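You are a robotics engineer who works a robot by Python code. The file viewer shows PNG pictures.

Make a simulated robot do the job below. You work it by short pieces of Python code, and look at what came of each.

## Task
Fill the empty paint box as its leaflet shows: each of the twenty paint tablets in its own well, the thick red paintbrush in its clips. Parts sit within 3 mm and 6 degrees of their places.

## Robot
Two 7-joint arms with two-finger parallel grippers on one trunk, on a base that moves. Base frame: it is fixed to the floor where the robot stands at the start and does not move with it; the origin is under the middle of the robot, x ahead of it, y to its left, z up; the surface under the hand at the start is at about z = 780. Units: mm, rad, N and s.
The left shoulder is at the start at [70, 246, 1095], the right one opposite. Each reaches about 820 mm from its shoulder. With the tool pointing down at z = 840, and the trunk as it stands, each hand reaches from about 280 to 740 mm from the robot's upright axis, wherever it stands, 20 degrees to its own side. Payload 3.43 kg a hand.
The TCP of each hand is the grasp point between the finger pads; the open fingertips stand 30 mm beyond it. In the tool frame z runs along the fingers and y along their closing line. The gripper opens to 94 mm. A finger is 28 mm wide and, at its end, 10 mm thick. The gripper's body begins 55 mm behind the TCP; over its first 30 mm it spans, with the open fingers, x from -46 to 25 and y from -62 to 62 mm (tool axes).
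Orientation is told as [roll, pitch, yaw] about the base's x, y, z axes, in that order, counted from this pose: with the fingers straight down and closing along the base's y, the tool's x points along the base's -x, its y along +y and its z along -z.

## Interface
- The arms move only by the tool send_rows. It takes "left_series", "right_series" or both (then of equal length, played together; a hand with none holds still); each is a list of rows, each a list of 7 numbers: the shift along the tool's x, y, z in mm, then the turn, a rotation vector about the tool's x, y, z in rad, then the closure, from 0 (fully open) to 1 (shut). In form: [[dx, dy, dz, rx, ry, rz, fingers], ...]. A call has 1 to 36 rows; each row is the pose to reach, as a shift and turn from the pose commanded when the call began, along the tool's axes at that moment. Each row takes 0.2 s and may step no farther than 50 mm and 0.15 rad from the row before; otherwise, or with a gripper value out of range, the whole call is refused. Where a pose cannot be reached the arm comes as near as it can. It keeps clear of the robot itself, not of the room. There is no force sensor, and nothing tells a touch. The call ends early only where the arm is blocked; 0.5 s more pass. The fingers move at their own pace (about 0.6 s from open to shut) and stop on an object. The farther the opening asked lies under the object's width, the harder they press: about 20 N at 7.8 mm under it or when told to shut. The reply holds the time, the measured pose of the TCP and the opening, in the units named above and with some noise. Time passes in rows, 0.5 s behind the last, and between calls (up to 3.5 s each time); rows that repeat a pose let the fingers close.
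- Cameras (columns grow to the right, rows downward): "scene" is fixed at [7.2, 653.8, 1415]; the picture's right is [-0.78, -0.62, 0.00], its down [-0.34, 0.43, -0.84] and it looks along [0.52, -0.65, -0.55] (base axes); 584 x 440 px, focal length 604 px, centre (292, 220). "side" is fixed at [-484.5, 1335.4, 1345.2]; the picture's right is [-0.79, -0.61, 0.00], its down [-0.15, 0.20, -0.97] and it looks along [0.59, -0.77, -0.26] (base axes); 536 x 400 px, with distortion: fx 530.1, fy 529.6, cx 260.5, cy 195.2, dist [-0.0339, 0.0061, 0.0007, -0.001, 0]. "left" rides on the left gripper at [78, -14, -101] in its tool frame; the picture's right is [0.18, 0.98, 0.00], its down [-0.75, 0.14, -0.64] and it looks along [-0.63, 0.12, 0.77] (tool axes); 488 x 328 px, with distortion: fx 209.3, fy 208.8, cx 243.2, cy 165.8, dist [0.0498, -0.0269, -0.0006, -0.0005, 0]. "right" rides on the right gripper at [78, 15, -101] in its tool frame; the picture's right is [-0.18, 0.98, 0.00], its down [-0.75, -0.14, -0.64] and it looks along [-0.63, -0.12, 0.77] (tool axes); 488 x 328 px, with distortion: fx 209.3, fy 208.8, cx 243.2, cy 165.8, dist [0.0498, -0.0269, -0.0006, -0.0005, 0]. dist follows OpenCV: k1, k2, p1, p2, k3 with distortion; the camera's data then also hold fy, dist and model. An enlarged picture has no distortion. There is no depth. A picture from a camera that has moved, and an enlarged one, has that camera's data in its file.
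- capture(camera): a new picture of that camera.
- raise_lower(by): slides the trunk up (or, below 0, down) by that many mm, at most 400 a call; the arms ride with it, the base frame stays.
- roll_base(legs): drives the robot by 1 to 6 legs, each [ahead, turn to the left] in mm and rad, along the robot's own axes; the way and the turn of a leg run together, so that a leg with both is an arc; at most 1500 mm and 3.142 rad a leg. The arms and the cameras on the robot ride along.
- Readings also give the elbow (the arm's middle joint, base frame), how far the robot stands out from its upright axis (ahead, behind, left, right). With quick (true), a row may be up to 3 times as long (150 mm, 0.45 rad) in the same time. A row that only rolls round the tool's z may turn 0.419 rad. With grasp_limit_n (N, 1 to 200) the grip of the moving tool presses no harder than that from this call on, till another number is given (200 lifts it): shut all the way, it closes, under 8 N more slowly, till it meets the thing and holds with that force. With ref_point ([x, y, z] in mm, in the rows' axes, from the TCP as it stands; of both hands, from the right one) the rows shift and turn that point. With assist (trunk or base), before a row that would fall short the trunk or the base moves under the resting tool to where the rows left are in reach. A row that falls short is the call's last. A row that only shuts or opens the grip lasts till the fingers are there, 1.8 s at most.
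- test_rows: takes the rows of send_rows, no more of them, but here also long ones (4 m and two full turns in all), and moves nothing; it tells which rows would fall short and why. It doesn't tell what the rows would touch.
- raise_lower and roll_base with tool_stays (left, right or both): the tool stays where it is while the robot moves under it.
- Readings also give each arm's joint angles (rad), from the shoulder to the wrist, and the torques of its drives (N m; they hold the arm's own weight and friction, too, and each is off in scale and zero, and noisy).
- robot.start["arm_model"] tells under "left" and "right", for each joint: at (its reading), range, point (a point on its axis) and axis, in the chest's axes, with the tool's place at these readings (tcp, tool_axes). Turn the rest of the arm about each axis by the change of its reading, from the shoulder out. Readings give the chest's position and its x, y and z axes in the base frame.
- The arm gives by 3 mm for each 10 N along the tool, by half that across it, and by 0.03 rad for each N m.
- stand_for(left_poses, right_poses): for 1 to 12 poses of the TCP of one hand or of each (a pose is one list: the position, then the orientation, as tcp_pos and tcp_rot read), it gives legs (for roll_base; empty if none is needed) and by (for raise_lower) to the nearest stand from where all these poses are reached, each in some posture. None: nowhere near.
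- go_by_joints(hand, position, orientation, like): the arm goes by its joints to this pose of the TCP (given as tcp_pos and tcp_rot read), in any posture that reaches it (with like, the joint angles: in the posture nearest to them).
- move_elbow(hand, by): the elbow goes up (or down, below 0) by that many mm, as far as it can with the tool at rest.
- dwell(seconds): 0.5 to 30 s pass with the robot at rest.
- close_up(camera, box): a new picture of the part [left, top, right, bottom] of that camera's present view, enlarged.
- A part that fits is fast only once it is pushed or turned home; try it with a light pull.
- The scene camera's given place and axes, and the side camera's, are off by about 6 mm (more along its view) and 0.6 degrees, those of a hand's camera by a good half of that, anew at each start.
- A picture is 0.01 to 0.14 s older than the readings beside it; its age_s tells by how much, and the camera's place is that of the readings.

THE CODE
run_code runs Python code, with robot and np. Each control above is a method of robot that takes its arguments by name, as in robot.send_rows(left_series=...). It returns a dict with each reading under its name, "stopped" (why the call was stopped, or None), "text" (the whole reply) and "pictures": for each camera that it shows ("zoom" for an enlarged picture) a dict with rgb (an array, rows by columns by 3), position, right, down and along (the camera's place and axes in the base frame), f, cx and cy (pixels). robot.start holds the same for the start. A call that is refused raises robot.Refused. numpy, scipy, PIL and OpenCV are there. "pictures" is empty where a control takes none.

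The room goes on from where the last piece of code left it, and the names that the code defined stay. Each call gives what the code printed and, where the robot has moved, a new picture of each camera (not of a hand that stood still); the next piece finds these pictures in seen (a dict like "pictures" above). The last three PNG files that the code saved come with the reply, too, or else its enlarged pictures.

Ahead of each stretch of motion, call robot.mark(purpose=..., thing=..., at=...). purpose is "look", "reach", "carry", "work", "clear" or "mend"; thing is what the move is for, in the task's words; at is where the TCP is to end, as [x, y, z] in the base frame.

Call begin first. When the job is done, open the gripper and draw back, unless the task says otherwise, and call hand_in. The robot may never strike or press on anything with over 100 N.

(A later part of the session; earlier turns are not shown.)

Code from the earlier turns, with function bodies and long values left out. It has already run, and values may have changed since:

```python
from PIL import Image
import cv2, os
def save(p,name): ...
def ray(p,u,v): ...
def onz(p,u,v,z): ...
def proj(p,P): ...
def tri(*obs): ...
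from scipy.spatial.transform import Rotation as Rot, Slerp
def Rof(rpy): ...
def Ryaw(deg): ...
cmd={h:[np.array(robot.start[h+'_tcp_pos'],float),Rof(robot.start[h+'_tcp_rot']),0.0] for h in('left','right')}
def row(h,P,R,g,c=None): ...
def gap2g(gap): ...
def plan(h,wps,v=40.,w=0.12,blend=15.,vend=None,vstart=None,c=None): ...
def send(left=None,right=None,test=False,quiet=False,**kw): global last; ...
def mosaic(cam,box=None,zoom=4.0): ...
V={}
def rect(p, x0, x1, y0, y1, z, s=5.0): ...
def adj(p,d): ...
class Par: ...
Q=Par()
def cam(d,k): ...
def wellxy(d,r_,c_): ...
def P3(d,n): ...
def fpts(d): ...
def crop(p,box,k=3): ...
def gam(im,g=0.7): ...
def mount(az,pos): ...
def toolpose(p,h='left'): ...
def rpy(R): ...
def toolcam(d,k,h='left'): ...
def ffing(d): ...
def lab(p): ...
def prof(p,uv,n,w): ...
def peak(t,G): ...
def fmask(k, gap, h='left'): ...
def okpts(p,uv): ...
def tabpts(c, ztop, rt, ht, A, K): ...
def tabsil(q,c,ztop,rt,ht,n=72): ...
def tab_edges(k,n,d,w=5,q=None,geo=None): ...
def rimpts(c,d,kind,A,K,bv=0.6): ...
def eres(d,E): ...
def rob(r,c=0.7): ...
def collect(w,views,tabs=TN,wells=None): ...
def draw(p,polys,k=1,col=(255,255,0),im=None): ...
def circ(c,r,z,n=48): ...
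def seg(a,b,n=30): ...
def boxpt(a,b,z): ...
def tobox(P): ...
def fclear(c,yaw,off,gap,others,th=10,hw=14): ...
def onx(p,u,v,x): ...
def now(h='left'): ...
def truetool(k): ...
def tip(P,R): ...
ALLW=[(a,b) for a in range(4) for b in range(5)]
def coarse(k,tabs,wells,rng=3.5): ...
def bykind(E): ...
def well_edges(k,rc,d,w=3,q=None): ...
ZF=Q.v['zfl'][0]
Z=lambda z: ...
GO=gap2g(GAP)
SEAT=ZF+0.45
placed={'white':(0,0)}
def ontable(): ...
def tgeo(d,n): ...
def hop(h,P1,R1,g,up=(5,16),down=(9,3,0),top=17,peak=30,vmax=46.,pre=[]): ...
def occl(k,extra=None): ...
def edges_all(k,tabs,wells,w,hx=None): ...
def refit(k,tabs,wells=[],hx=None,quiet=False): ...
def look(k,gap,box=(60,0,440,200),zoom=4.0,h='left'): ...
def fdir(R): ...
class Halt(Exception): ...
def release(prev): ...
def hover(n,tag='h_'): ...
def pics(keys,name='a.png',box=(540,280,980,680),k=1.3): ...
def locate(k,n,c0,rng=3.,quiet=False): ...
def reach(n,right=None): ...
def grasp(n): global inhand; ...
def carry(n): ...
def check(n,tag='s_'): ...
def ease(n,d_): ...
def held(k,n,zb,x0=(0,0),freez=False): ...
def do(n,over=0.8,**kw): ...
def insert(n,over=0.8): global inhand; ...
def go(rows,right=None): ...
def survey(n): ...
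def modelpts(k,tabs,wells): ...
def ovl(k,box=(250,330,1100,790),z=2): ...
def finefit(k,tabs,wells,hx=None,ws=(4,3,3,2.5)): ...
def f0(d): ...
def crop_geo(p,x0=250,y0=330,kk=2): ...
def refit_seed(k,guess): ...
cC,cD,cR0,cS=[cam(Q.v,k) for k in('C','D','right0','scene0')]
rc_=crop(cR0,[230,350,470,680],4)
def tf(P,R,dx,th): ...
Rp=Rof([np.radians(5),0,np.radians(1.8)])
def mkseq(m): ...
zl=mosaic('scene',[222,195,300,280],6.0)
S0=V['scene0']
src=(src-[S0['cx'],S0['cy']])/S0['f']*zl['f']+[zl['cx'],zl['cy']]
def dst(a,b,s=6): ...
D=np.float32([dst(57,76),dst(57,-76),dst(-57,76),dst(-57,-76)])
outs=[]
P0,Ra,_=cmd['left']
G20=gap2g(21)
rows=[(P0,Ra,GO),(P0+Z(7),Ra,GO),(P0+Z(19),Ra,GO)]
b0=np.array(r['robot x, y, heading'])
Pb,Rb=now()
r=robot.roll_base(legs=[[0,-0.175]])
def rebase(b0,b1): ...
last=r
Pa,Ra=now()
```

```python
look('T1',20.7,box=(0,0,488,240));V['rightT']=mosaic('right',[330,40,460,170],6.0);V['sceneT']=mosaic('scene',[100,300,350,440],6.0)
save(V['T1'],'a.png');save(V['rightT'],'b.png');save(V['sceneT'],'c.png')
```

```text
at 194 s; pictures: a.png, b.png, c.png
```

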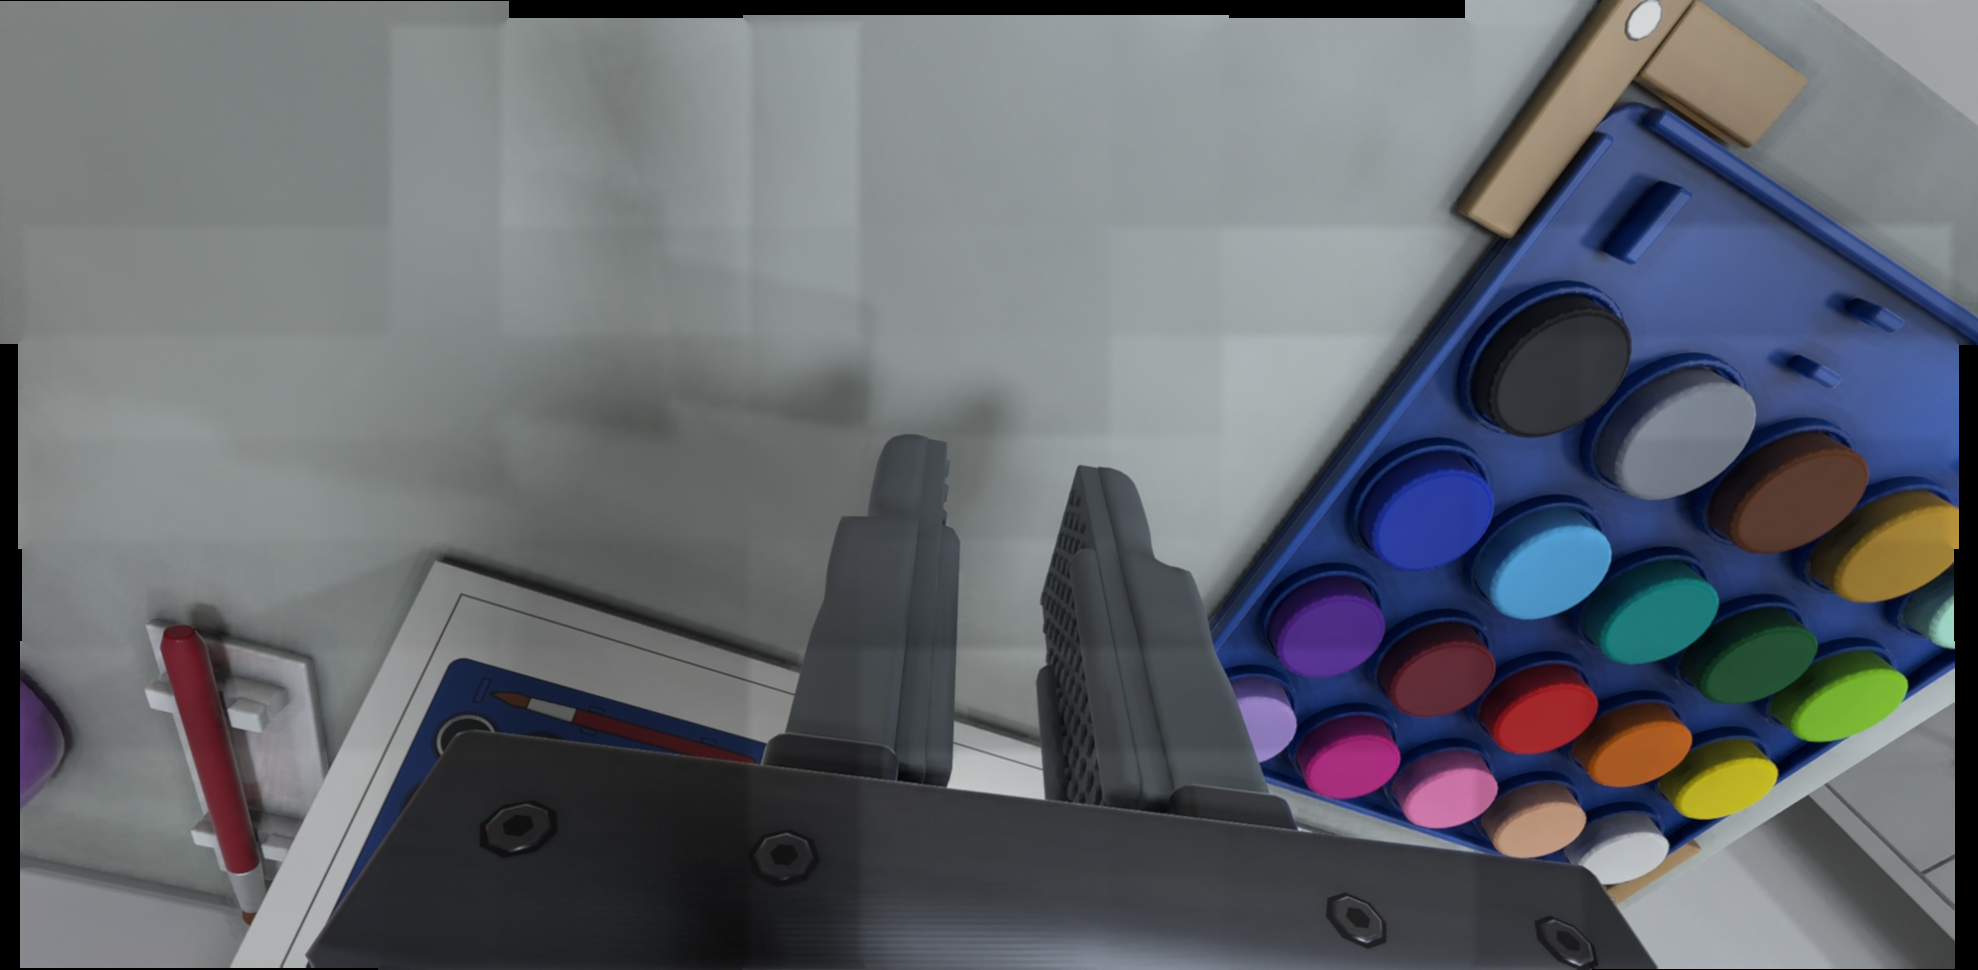

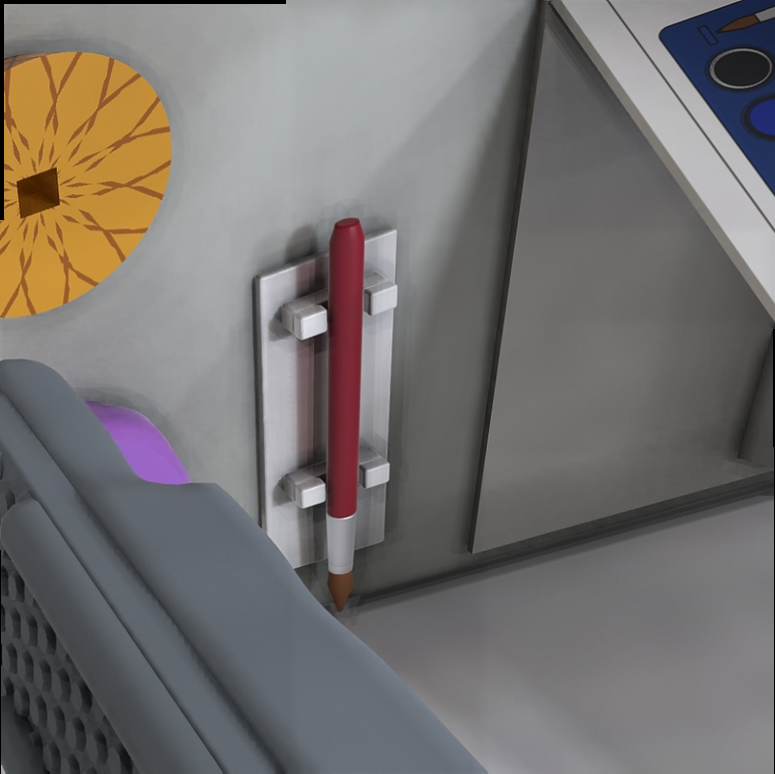

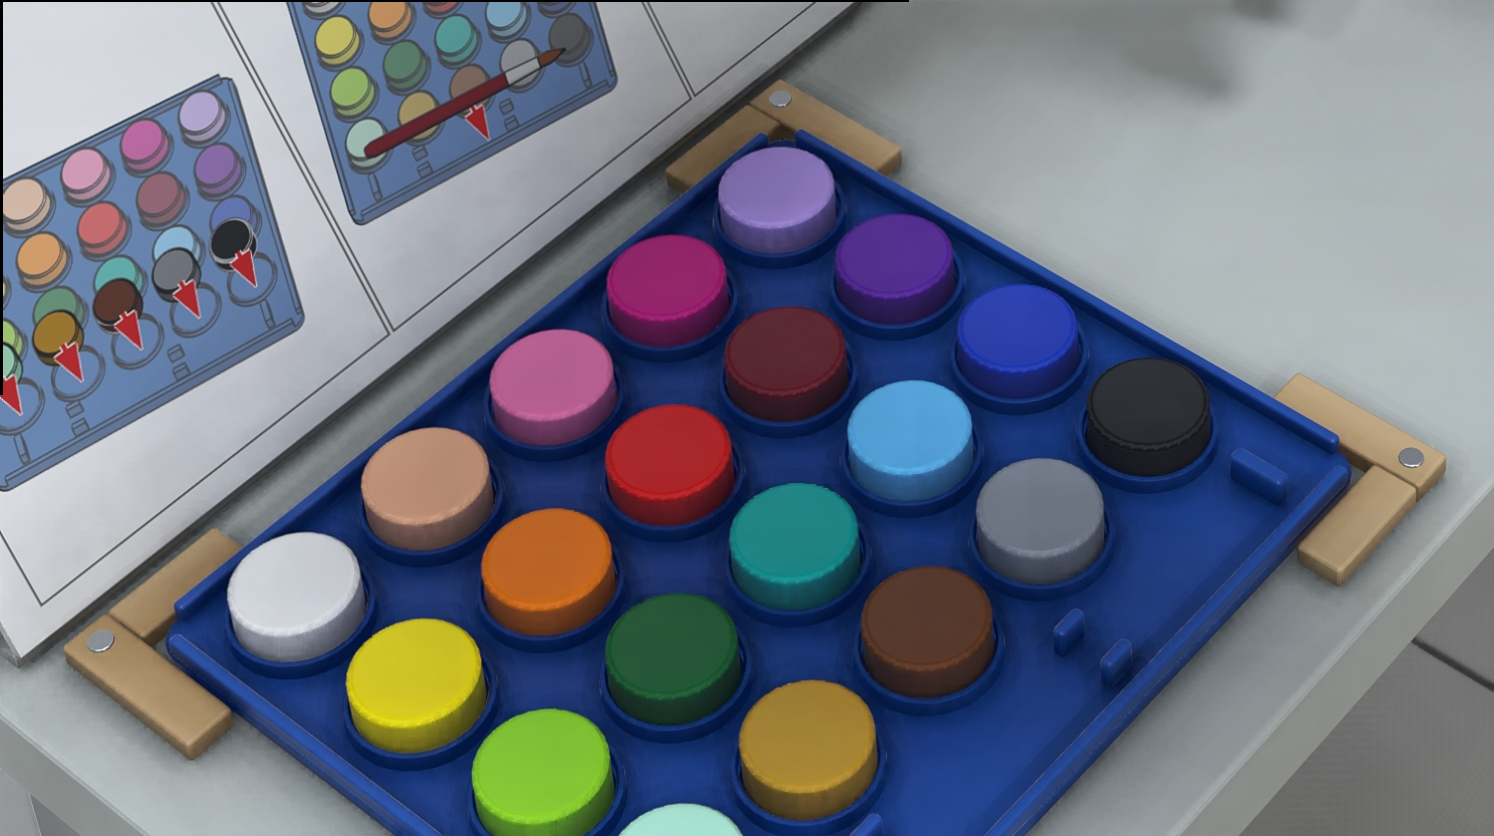

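```python
# box pose now, from the scene camera
def fitbox(k):
    for w in(5,4,3,2.5):
        V[k].setdefault('mask',np.zeros(V[k]['rgb'].shape[:2],np.uint8));m0=V[k]['mask'];V[k]['mask']=m0|occl(k)
        E=[e for rc in ALLW for e in well_edges(k,rc,Q.v,w) if len(e['A']) and e['kind']=='ob'];V[k]['mask']=m0
        Q.mu['box']=Q.v['box'].copy();Q.solve(lambda d:rob(eres(d,E)),keys=['box'],nfev=10)
    print('box',Q.v['box'],len(eres(Q.v,E)),np.median(np.abs(eres(Q.v,E))))
box0=Q.v['box'].copy();print(box0);fitbox('sceneT')
Q.add('vT1',np.zeros(6),[1.2]*3+[2.5]*3);Q.add('vrightT',np.zeros(6),[1.2]*3+[2.5]*3)
lfb=tri((cam(Q.v,'C'),641,291),(cam(Q.v,'scene0'),1009,315),(cam(Q.v,'left0'),134,110),(cam(Q.v,'right0'),419,270))[0]
bend=np.array([560.02,-73.03,797.19]);wfl=np.array([514.54,-162.03,807.39]);sNR=np.r_[Q.v['sNR'],Q.v['zs']]
tp={'black':(1559,371),'dkblue':(1433,516),'ltblue':(1549,569),'white':(1620,854),'lime':(1847,701),'yellow':(1724,786),'magenta':(1353,765),'brown':(1797,500)}
def f1(d):
    X=[lfb,bend,sNR]+[np.r_[wellxy(d,*placed[n]),SEAT+11.15] for n in tp];u=[(438,562),(180,633),(1643,19)]+list(tp.values())
    return ((proj(cam(d,'T1'),X)-u)/1.5).ravel()
Q.solve(f1,keys=['vT1']);print(f1(Q.v).round(1),Q.v['vT1'])
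f2=lambda d:((proj(cam(d,'rightT'),[bend,wfl])-[(347,222),(38,193)])/1.5).ravel()
Q.solve(f2,keys=['vrightT']);print(f2(Q.v),Q.v['vrightT'])
cT,cRT=cam(Q.v,'T1'),cam(Q.v,'rightT')
P,R=truetool('T1');print('true-cmd',P-cmd['left'][0])
print('tip',tri((cRT,340,611),(rc_,413,1160)))
def axis_from(pairs):
    # planes through each camera and the brush's centre line
    N=[];b=[]
    for p,u1,u2 in pairs:
        o,d1=ray(p,*u1);_,d2=ray(p,*u2);n=np.cross(d1,d2);n/=np.linalg.norm(n);N.append(n);b.append(n@o)
    N=np.array(N);b=np.array(b)
    return [np.r_[x,np.linalg.lstsq(N[:,1:],b-N[:,0]*x,rcond=None)[0]] for x in(575,616,660)]
print(axis_from([(cT,(187,665),(239,860)),(cRT,(346.5,250),(342,505)),(rc_,(293,230),(378,880))]))
```

```text
[422.99 282.88   0.99]
box [423.87 282.25   1.21] 391 0.16878171025965497
[ 0.5 -0.7 -0.5 -0.7 -1.2 -1.3  0.2  1.9 -0.1  1.6  1.   1.1  1.5  0.2 -0.9  0.4  0.3 -1.  -0.1 -0.9 -0.  -0.6] [-0.33 -0.12 -0.84 -0.56  1.58  2.09]
[ 0.28  0.07 -0.62 -0.02] [-1.18  0.16  0.35 -0.51 -1.81 -0.63]
true-cmd [-1.37  2.17  1.89]
tip (array([710.59, -68.  , 797.62]), [0.3, 0.3])
[array([575.  , -72.68, 797.43]), array([616.  , -71.32, 797.75]), array([660.  , -69.86, 798.1 ])]
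at 194 s; pictures: none, as the robot has not moved
```

```python
Rp=Rof([np.radians(5),0,np.radians(1.9)]);EB=1.8
gp=np.array([616,-71.3,797.5]);tcpB=gp-(30-EB)*Rp[:,2];BIASB=np.array([-1.0,1.6,0.3])
robot.mark(purpose='reach',thing='thick red paintbrush',at=tcpB.round(1).tolist())
hov=tcpB-12*Rp[:,2]-BIASB
rows=plan('left',[((490,-70,868),Rof([np.radians(4),0,np.radians(4)]),G20),((600,-80,856),Rp,G20),(hov,Rp,G20)],v=40,blend=35,vend=6)
rows=[(p_,r_,G20) for p_,r_,g_ in rows];print(np.array([q[0] for q in rows]).round(0).tolist())
r=go(rows);print(r['left_tcp_pos'],r['left_joint angles'],r['left_elbow'])
look('B1',r['left_finger_gap'],box=(60,0,440,200),zoom=4.0);save(V['B1'],'a.png');print(V['B1']['P']-cmd['left'][0],(rpy(V['B1']['R'])-rpy(Rp))*1000)
V['rightB']=mosaic('right',[330,40,460,170],6.0);save(V['rightB'],'b.png')
```

```text
[[432.0, 78.0, 870.0], [444.0, 49.0, 869.0], [458.0, 13.0, 869.0], [472.0, -23.0, 869.0], [488.0, -55.0, 868.0], [517.0, -72.0, 865.0], [554.0, -76.0, 861.0], [588.0, -78.0, 854.0], [609.0, -78.0, 846.0], [617.0, -76.0, 837.0]]
[614.0, -74.2, 836.9] [1.742, -0.098, 0.822, 0.764, -0.473, -1.522, 1.333] [383.0, 132.0, 1123.8]
[-2.06  3.27 -0.2 ] [-0.93  3.5   3.5 ]
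at 197 s; pictures: scene, left, side, a.png, b.png
```

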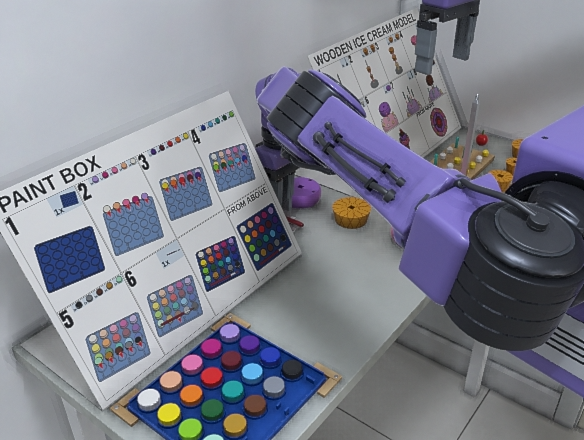

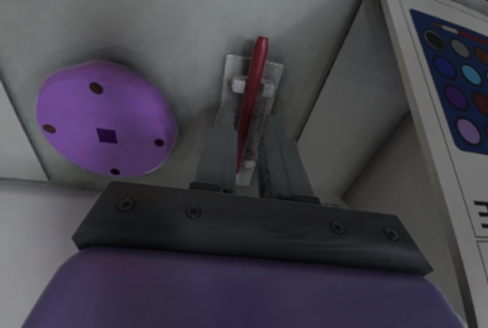

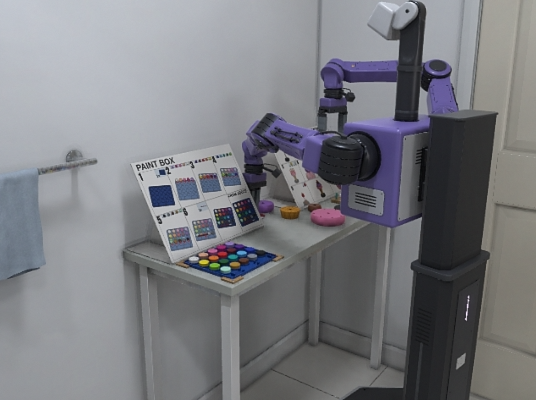

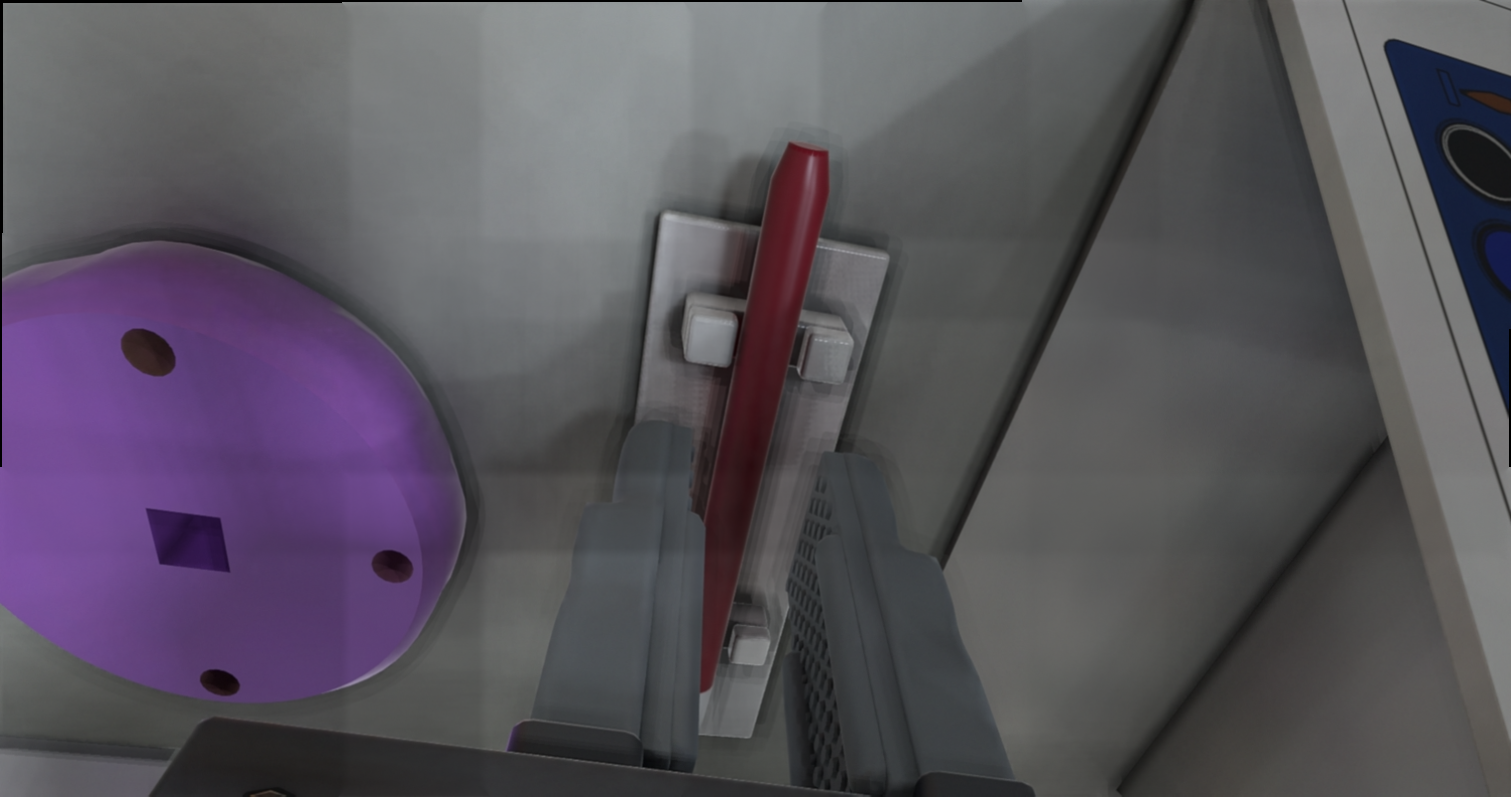

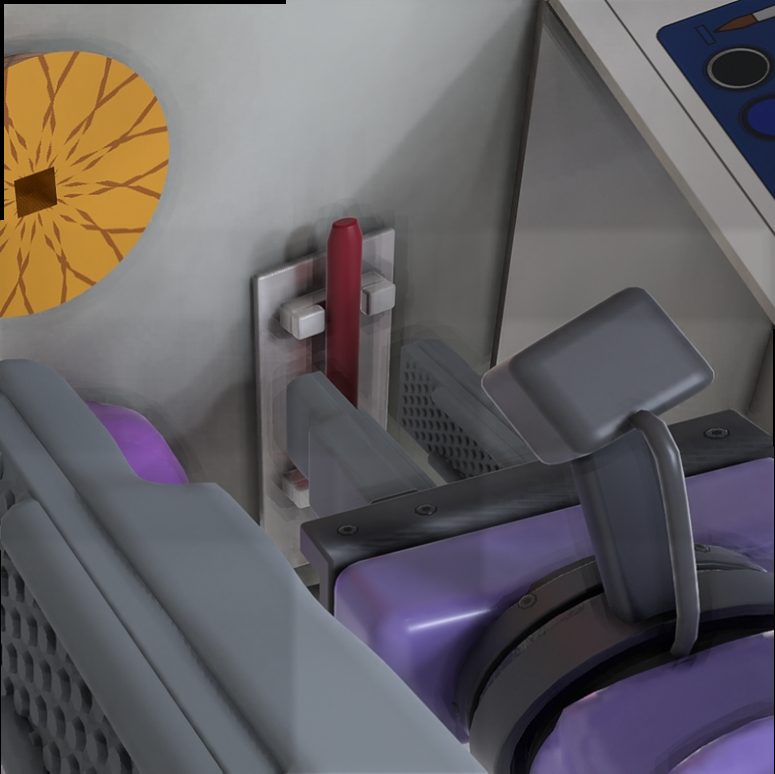

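```python
feat={'pNL':([(cC,113,119),(cT,148,624),(cRT,257,277),(rc_,137,273)],(663,212)),'pNR':([(cC,333,299),(cT,310,658),(cRT,396,229),(rc_,456,210)],(889,256)),'pFR':([(cC,97,588),(cRT,383,541),(rc_,529,995)],(752,738)),
'NL':([(cC,85,230),(cRT,313,321),(rc_,238,413)],(711,337)),'NR':([(cC,210,322),(cRT,384,297),(rc_,404,378),(cT,246,712)],(829,358)),'FR':([(cC,74,503),(cRT,376,473),(rc_,453,822)],(750,648)),
'end':([(cC,210,170),(cS,1017,176),(cR0,301,391.3),(cT,180,633),(cRT,347,222)],(808,146))}
FX={}
for n,(ob,u) in feat.items(): FX[n],e=tri(*ob);print(n,FX[n],e)
Q.add('vB1',np.zeros(6),[1.2]*3+[2.5]*3)
f3=lambda d:((proj(cam(d,'B1'),list(FX.values()))-[u for _,u in feat.values()])/1.5).ravel()
Q.solve(f3,keys=['vB1']);print(f3(Q.v).round(1),Q.v['vB1'],Q.sd['vB1']);P,R=truetool('B1');print('true-cmd',P-cmd['left'][0])
# brush edges in this view
def brush_edges(k,A,B,rad=4.5,w=8,ts=None):
    q=cam(Q.v,k);p=V[k];ax=(B-A)/np.linalg.norm(B-A);out=[]
    for sg in(-1,1):
        C=A+np.outer(ts,ax);v=C-q['position'];n3=np.cross(ax,v);n3/=np.linalg.norm(n3,axis=1)[:,None];X=C+sg*rad*n3
        uv=proj(q,X);nn=proj(q,X+0.1*sg*n3)-uv;tg=proj(q,X+0.1*ax)-uv;tg/=np.linalg.norm(tg,axis=1)[:,None];nn-=tg*(nn*tg).sum(1)[:,None];nn/=np.linalg.norm(nn,axis=1)[:,None]
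        t,Pf=prof(p,uv,nn,w);G=-np.gradient(Pf[...,1],axis=1);s_,b,ok=peak(t,G);ok&=b>1.0
        out.append((sg,ts[ok],(uv+s_[:,None]*nn)[ok],nn[ok]))
    return out
ts=np.arange(10,52,2.);A_=FX['end'];B_=np.array([710.6,-68,797.6]);q=cam(Q.v,'B1');ax=(B_-A_)/np.linalg.norm(B_-A_)
for sg,t_,x_,n_ in brush_edges('B1',A_,B_,ts=ts):
    dd=[]
    for u in x_:
        o,d_=ray(q,*u);n3=np.cross(ax,d_);n3/=np.linalg.norm(n3);dd.append(-(A_-o)@n3)
    print(sg,np.array(dd).round(2))
gp=A_+ax*56;print('grip point',gp,'in tool',R.T@(gp-P),'axis in tool',R.T@ax*1000)
```

```text
pNL [576.24 -91.47 783.06] [0.3, 0.3, 0.6, 0.2]
pNR [575.13 -51.75 782.06] [0.2, 0.9, 0.6, 0.7]
pFR [695.27 -47.82 782.77] [0.6, 0.6, 0.4]
NL [589.77 -81.37 796.47] [0.4, 0.5, 0.7]
NR [588.92 -61.07 795.79] [0.5, 0.6, 1.0, 1.2]
FR [654.84 -58.73 795.85] [0.3, 0.3, 0.5]
end [560.08 -73.01 797.16] [0.2, 0.4, 0.2, 0.3, 0.1]
[-0.5  1.8 -0.5  0.1 -1.4  0.1  0.1  0.1 -0.3 -3.2  0.7  0.7  1.3  0.4] [-0.32 -0.38  0.66 -0.8  -1.65 -0.32] [0.37 0.44 0.42 2.2  2.11 2.05]
true-cmd [-1.73  2.87 -0.93]
-1 [-4.52 -4.58 -4.52 -4.53 -4.42 -4.41 -4.28 -4.5  -4.31 -5.55 -4.18 -5.47 -4.33 -4.33 -4.35 -4.46 -4.5  -4.71]
1 [4.11 4.03 4.09 4.08 4.04 4.01 3.97 3.98 3.94 3.94 3.85 3.97 3.96 3.94 3.96 4.03 3.96 3.92 3.95 3.96 3.93]
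grip point [616.05 -71.15 797.32] in tool [-0.85 -0.96 39.05] axis in tool [-999.98   -1.98   -5.63]
at 197 s; pictures: none, as the robot has not moved
```

```python
P0,Ra,_=cmd['left'];dl=R@np.array([-0.8,-1.1,10.9]);GB=1.0
robot.mark(purpose='reach',thing='thick red paintbrush',at=(P+dl).round(1).tolist())
r=go([(P0+dl*0.45+R@[-0.4,-0.6,0],Ra,G20),(P0+dl,Ra,G20),(P0+dl,Ra,GB)]);print(r['left_finger_gap'])
look('B2',r['left_finger_gap']);save(V['B2'],'a.png');print(V['B2']['P']-cmd['left'][0])
V['rightB2']=mosaic('right',[330,40,460,170],6.0);save(V['rightB2'],'b.png')
```

```text
7.7
[-1.73  4.97  1.01]
at 198 s; pictures: scene, left, side, a.png, b.png
```

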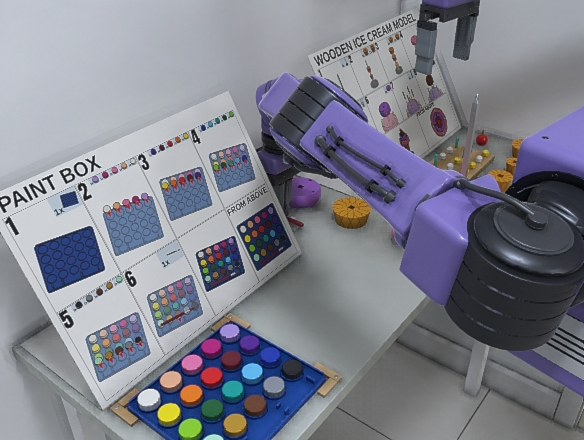

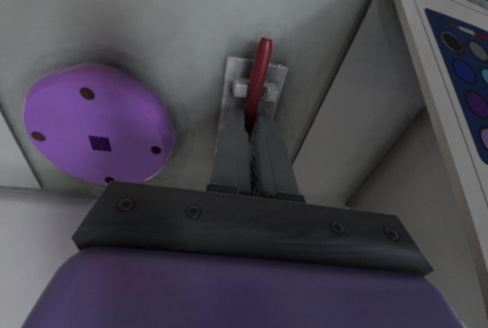

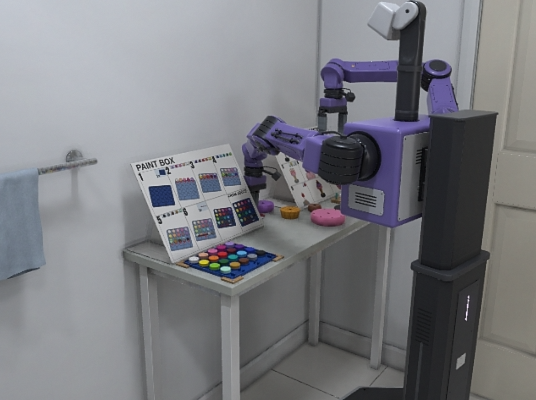

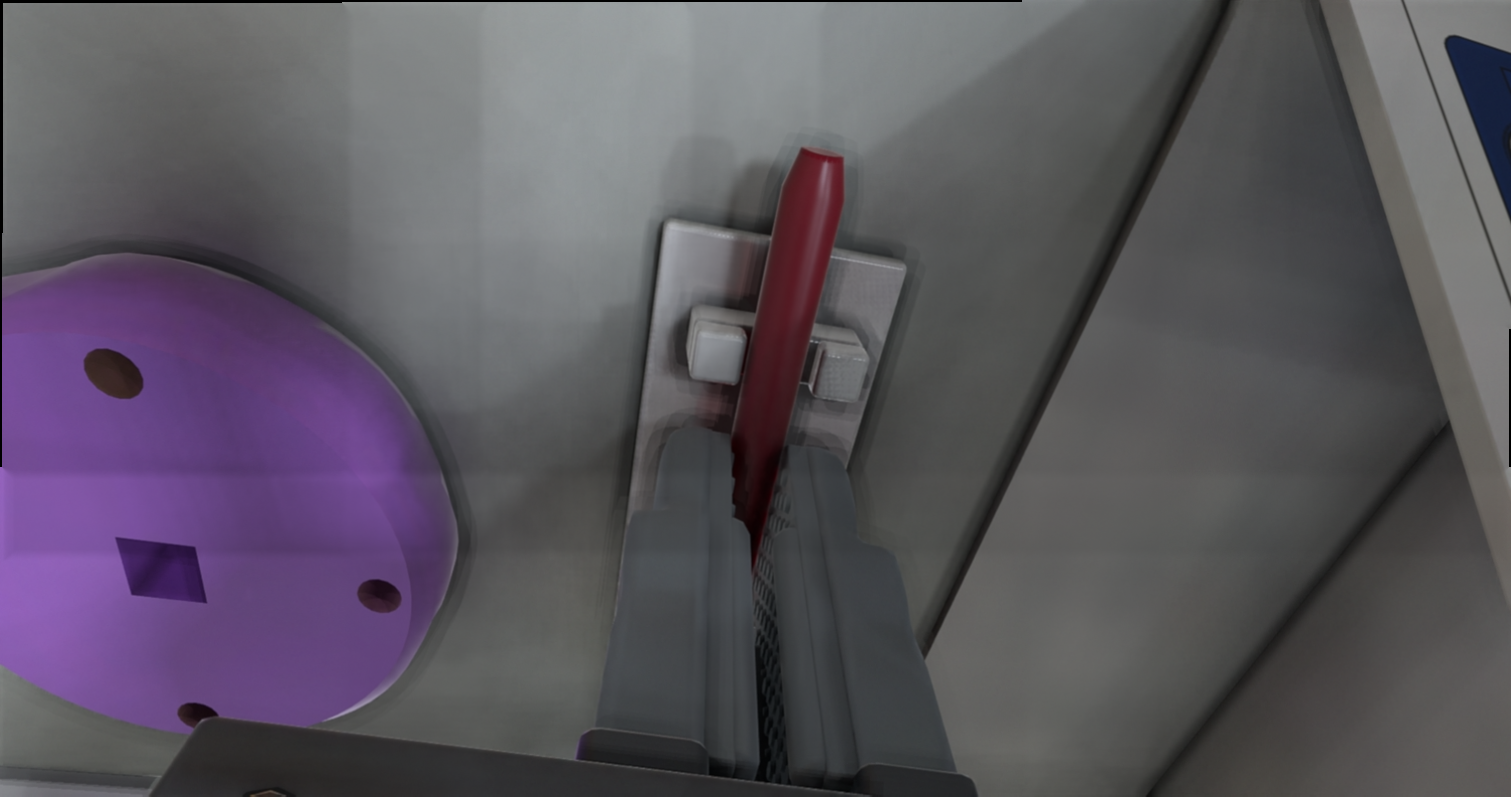

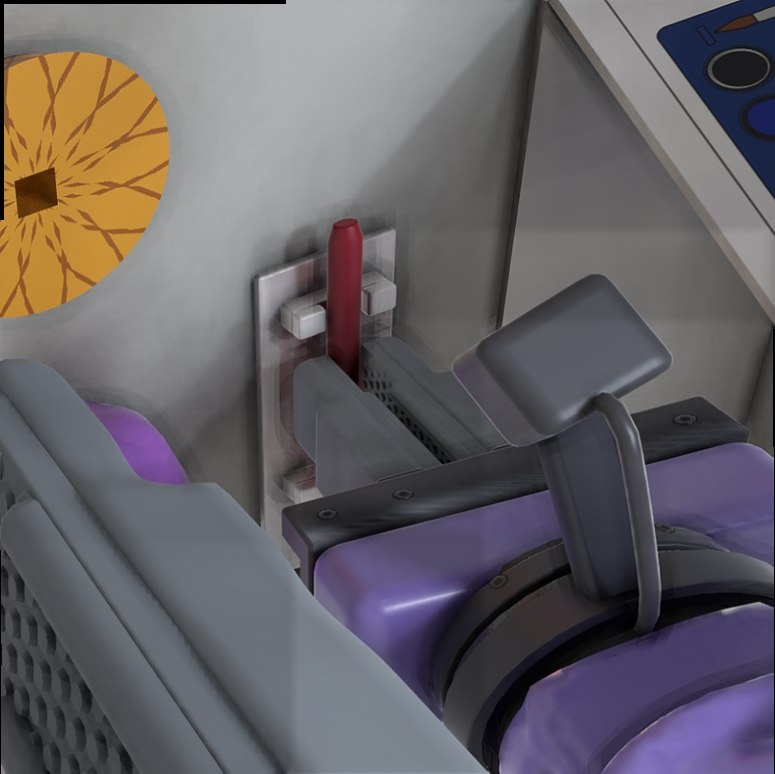

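```python
cB1=cam(Q.v,'B1')
pz=tri((cB1,188,540),(cR0,148,568))[0];print('purple top',pz)
pairs=[((663,212),(667,220),782.6),((889,256),(907,263),782.6),((711,337),(719,355),796),((829,358),(840,374),796),((146,508),(115,537),pz[2]),((230,572),(206,602),pz[2]),((148,352),(114,373),pz[2]),((392,566),(379,596),pz[2])]
X=[onz(cB1,*a,z_) for a,b,z_ in pairs];Q.add('vB2',np.zeros(6),[1.2]*3+[2.5]*3)
f4=lambda d:((proj(cam(d,'B2'),X)-[b for a,b,z_ in pairs])/1.0).ravel()
Q.solve(f4,keys=['vB2']);P,R=truetool('B2');print(f4(Q.v).round(1),'true-cmd',P-cmd['left'][0])
print('grip point in tool',R.T@(gp-P),'end in tool',R.T@(A_-P),'axis',R.T@ax*1000)
zg=(R.T@(gp-P))[2];tc=toolcam(Q.v,'B2');endT=onz(tc,823,151,(R.T@(A_-P))[2]);print('end by ray',endT)
robot.mark(purpose='carry',thing='thick red paintbrush',at=[338,301,819])
P0,Ra,_=cmd['left']
rows=[(P0+Z(4),Ra,GB),(P0+Z(13),Ra,GB)]
c_=[rows[-1][0],Ra,GB]
rows+=plan('left',[((600,-80,856),Rp,GB),((510,-78,864),Rof([np.radians(3),0,np.radians(-6)]),GB),((440,-50,864),Ryaw(-35),GB)],v=40,blend=30,c=c_,vstart=14)
print(np.array([np.r_[q[0],np.degrees(rpy(q[1])[2])] for q in rows]).round(0).tolist())
if 26.5<zg<29.3:
    r=go(rows);print(r['left_finger_gap'])
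    look('B3',r['left_finger_gap']);save(V['B3'],'a.png')
```

```text
purple top [ 634.58 -161.94  810.14]
[-0.8 -0.4 -1.   2.5 -1.5 -2.3  2.7  0.4  0.5 -0.2  0.9  0.6 -1.  -0.   0.1 -0.5] true-cmd [-1.3   2.89 -0.09]
grip point in tool [ 0.45  0.   28.98] end in tool [56.45  0.06 29.17] axis [-999.99   -1.11   -3.38]
end by ray [56.35 -0.16 29.17]
[[618.0, -77.0, 830.0, 2.0], [618.0, -77.0, 839.0, 2.0], [603.0, -79.0, 851.0, 2.0], [574.0, -79.0, 858.0, -0.0], [536.0, -79.0, 862.0, -4.0], [507.0, -76.0, 864.0, -8.0], [489.0, -70.0, 864.0, -15.0], [473.0, -63.0, 864.0, -21.0], [458.0, -57.0, 864.0, -28.0], [446.0, -53.0, 864.0, -32.0], [440.0, -50.0, 864.0, -35.0]]
7.7
at 201 s; pictures: scene, left, side, a.png
```

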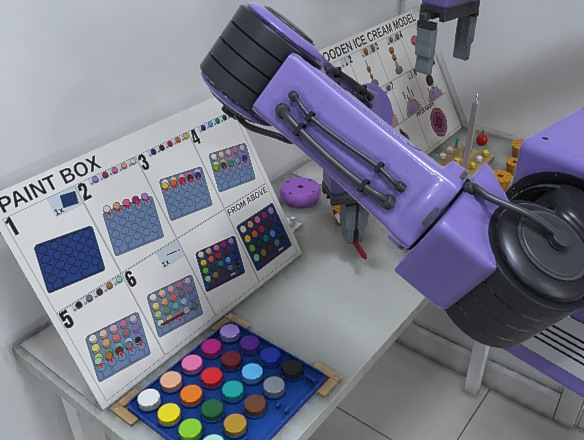

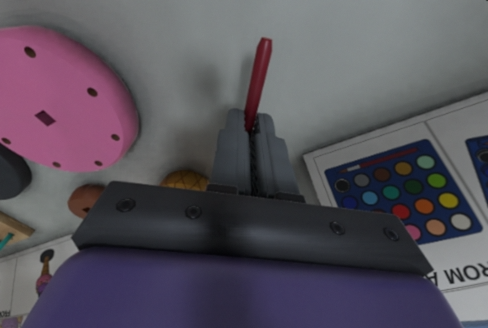

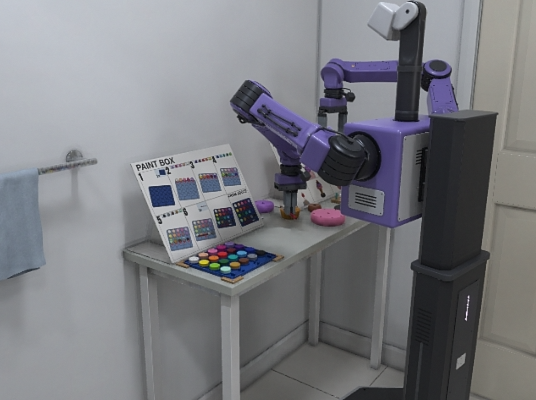

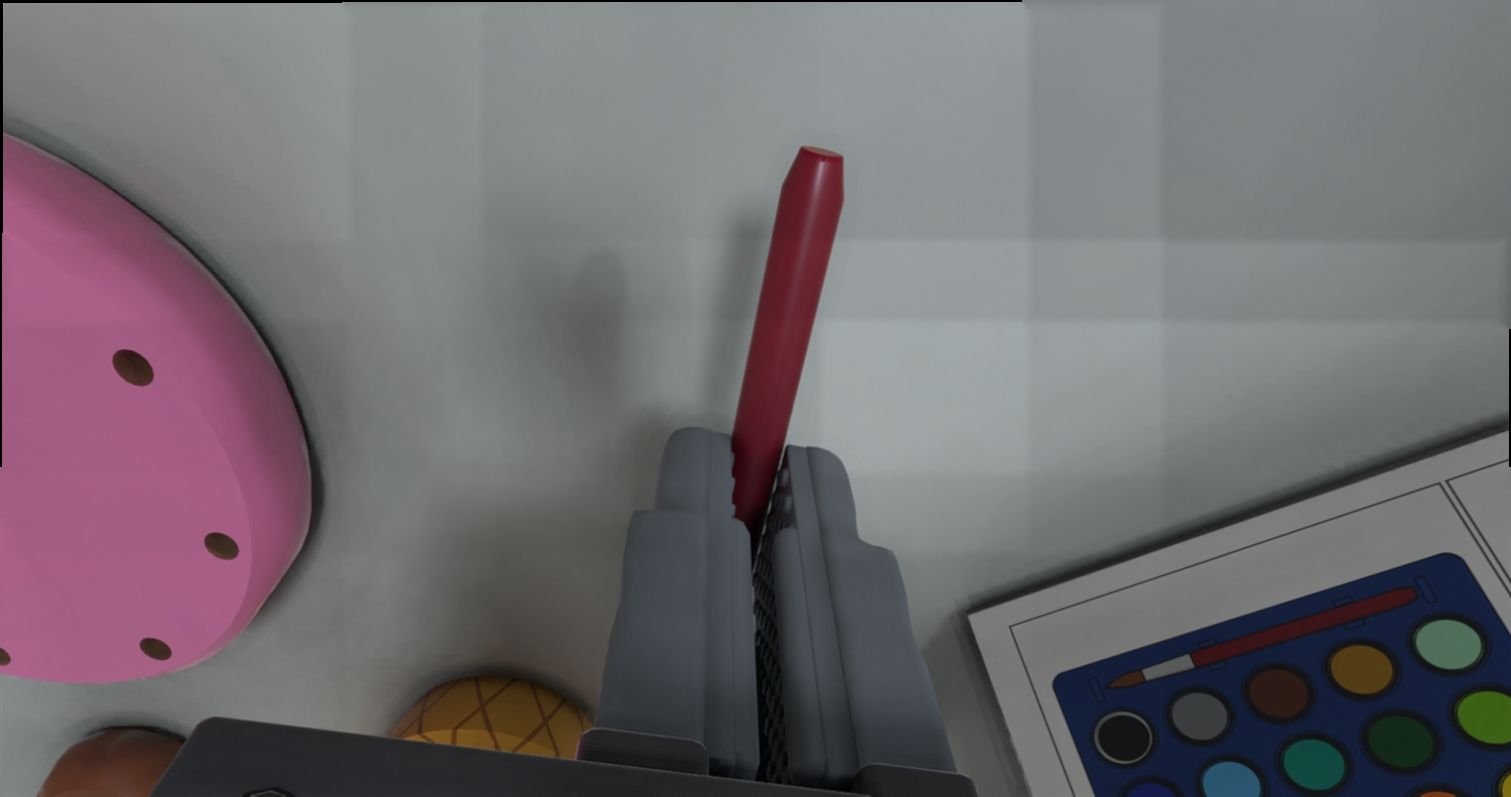

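```python
b0=np.array(last['robot x, y, heading'])
r=robot.roll_base(legs=[[0,0.175]]);print(r['stopped'],r['robot x, y, heading'],r['left_finger_gap'])
rebase(b0,np.array(r['robot x, y, heading']));last=r
Pa,Ra=now();print('after',Pa-cmd['left'][0],(rpy(Ra)-rpy(cmd['left'][1]))*1000,cmd['left'][0])
AB=-85.85;Rb_=Ryaw(-90+np.degrees(Q.v['box'][2]*1e-3));T=boxpt(AB,18.6,829.0);BIASC=np.array([-0.9,0.9,0.0])
robot.mark(purpose='carry',thing='thick red paintbrush',at=(T-Z(10)).round(1).tolist())
hv=T-BIASC
rows=plan('left',[((345,250,856),Ryaw(-84),GB),(hv+Z(18),Rb_,GB)],v=40,blend=25,vend=14)+[(hv+Z(8),Rb_,GB),(hv+Z(2.5),Rb_,GB),(hv,Rb_,GB)]
print(np.array([np.r_[q[0],np.degrees(rpy(q[1])[2])] for q in rows]).round(0).tolist())
r=go(rows);print(r['left_finger_gap'],r['left_joint angles'])
look('B4',r['left_finger_gap'],box=(0,0,488,200));save(V['B4'],'a.png');print(V['B4']['P']-cmd['left'][0])
V['sceneB4']=mosaic('scene',[170,340,350,440],6.0);save(V['sceneB4'],'b.png')
```

```text
None [-0.2, -0.3, -0.006] 7.7
after [ 0.8   1.15 -0.83] [4.99 2.59 3.56] [439.45  25.92 864.  ]
[[434.0, 38.0, 864.0, -29.0], [426.0, 58.0, 863.0, -34.0], [416.0, 82.0, 862.0, -40.0], [406.0, 106.0, 861.0, -46.0], [395.0, 130.0, 860.0, -53.0], [385.0, 155.0, 859.0, -59.0], [375.0, 179.0, 859.0, -65.0], [365.0, 203.0, 858.0, -72.0], [355.0, 227.0, 857.0, -78.0], [346.0, 254.0, 855.0, -84.0], [341.0, 282.0, 850.0, -88.0], [339.0, 300.0, 847.0, -90.0], [339.0, 300.0, 837.0, -90.0], [339.0, 300.0, 832.0, -90.0], [339.0, 300.0, 829.0, -90.0]]
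7.7 [2.337, 1.517, 0.52, 2.402, -1.274, -1.621, -0.188]
[-0.58  2.56  0.4 ]
at 206 s; pictures: scene, right, left, side, a.png, b.png
```

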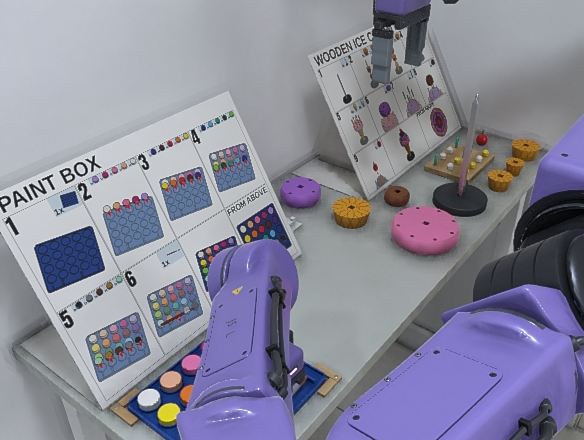

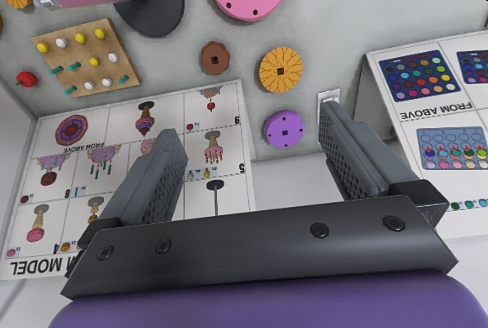

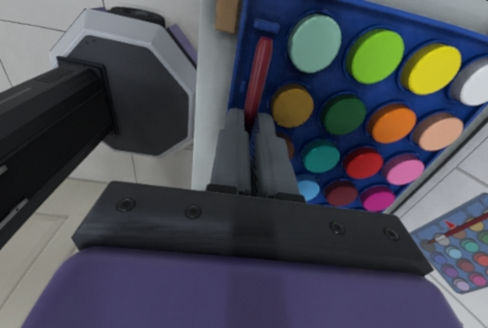

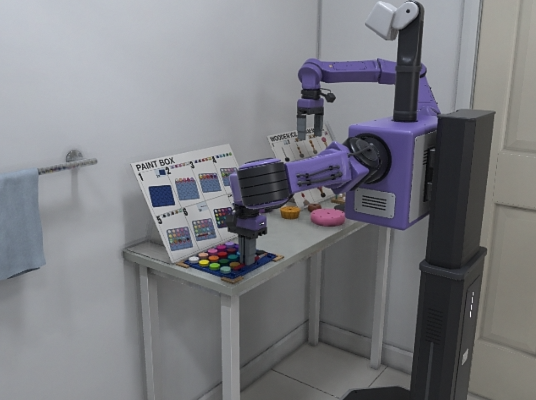

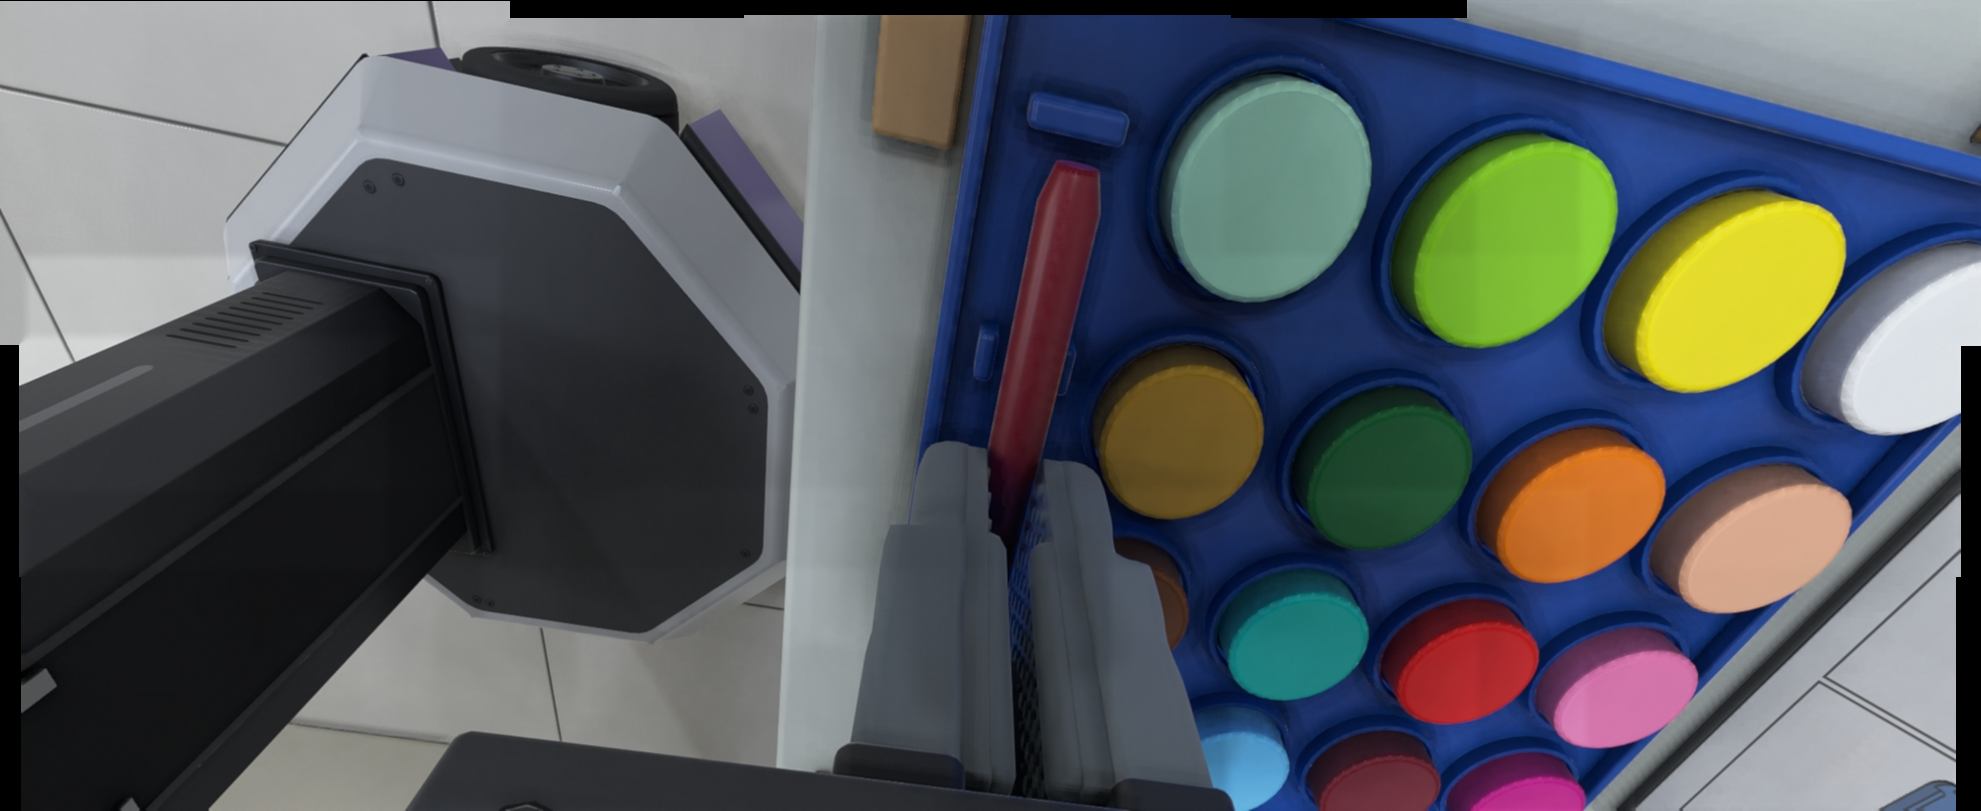

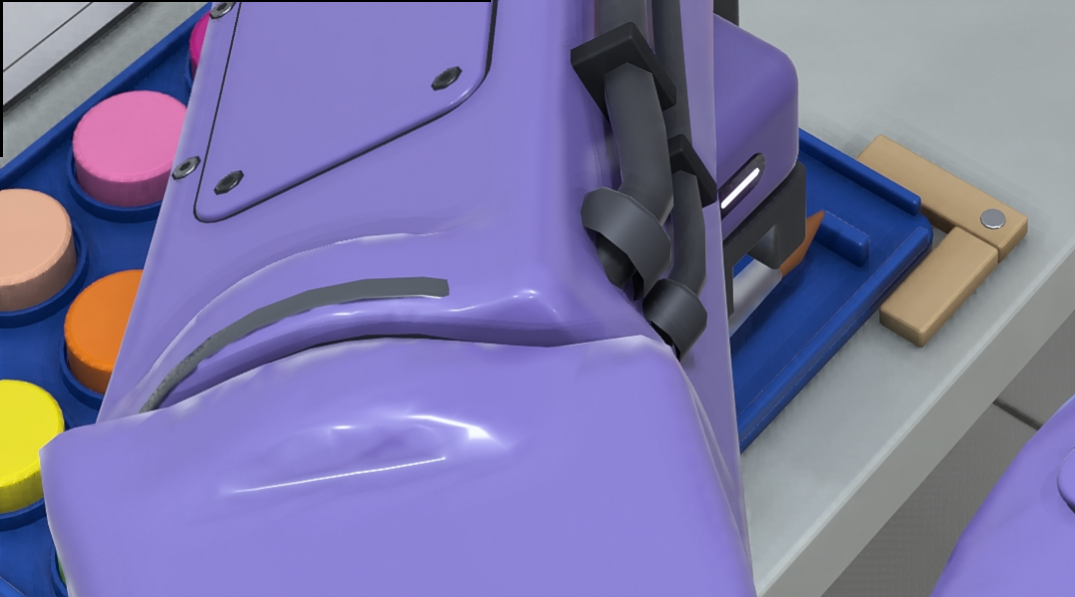

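```python
def fmask2(k,gap):
    m=fmask(k,gap);return m
def fitB(k,tp):
    Q.add('v'+k,np.zeros(6),[1.3]*3+[3.5]*3)
    f=lambda d:((proj(cam(d,k),[np.r_[wellxy(d,*placed[n]),SEAT+11.15] for n in tp])-list(tp.values()))/3.).ravel()
    Q.solve(f,keys=['v'+k]);return finefit(k,list(placed),ALLW,ws=(7,5,4,3,2.5))
tp={'mint':(1275,192),'lime':(1514,243),'yellow':(1734,296),'ochre':(1182,442),'dkgreen':(1387,478),'orange':(1578,515),'peach':(1759,549),'teal':(1296,646),'red':(1465,672),'pink':(1623,698)}
P,R=fitB('B4',tp);print(rpy(R)*1000)
def brush_in_tool(k,end_uv):
    tc=toolcam(Q.v,k);return onz(tc,*end_uv,29.17)
eT=brush_in_tool('B4',(1080,165.5));print('end in tool',eT)
axT=np.array([-1,-0.0011,-0.0034]);eT=np.array([eT[0],-0.16,29.17])
def brushpts(P,R): return {n:tobox(P+R@(eT+axT*t))+[0,0,ZF-SEAT] for n,t in(('end',0),('clip1',30),('grip',56),('clip2',95),('tip',150))}
for n,v in brushpts(P,R).items(): print(n,v)
q=crop(cam(Q.v,'B4'),[900,60,1250,560],2.4)
pol=[]
for a_ in(-79.4,-92.3):
    for b_ in(45,-20): pol+=[seg(boxpt(a_,b_-4,791.4),boxpt(a_,b_+4,791.4),6)]
pol+=[seg(boxpt(-93,80,791.4),boxpt(-79,80,791.4),10),seg(boxpt(-99.5,-90,788.5),boxpt(-99.5,90,788.5),80)]
im=draw(q,pol,im=gam(q['rgb'],0.6));im=draw(q,[P+(eT+np.outer(np.arange(0,50,2),axT)+[0,s_*4.55,0])@R.T for s_ in(-1,1)],im=im,col=(0,255,255));Image.fromarray(im).save('a.png')
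q=crop(cam(Q.v,'sceneB4'),[700,150,950,400],4)
im=draw(q,[P+(eT+np.outer(np.arange(104,151,2),axT))@R.T,seg(boxpt(-93,-80,791.4),boxpt(-79,-80,791.4),10)],im=gam(q['rgb'],0.6));Image.fromarray(im).save('b.png')
```

```text
B4 n 546 med 0.29 v [ 0.47  0.61  0.91 -2.85 -0.46  1.25] true-cmd [0.09 1.32 0.29] [('white', 12), ('peach', 29), ('pink', 36), ('magenta', 1), ('yellow', 23), ('orange', 37), ('red', 30), ('maroon', 1), ('lime', 28), ('dkgreen', 26), ('teal', 27), ('mint', 39), ('ochre', 28), ((0, 0), 17), ((0, 1), 17), ((0, 2), 17), ((0, 3), 20), ((1, 0), 20), ((1, 1), 22), ((1, 2), 20), ((1, 3), 17), ((2, 0), 25), ((2, 1), 24), ((2, 2), 18), ((2, 3), 1), ((3, 0), 6), ((3, 1), 5)]
[   -4.07     2.89 -1562.61]
end in tool [56.43 -0.06 29.17]
end [-85.53  75.53  15.63]
clip1 [-85.36  45.53  15.65]
grip [-85.2   19.53  15.66]
clip2 [-84.97 -19.47  15.68]
tip [-84.65 -74.47  15.71]
at 206 s; pictures: a.png, b.png
```

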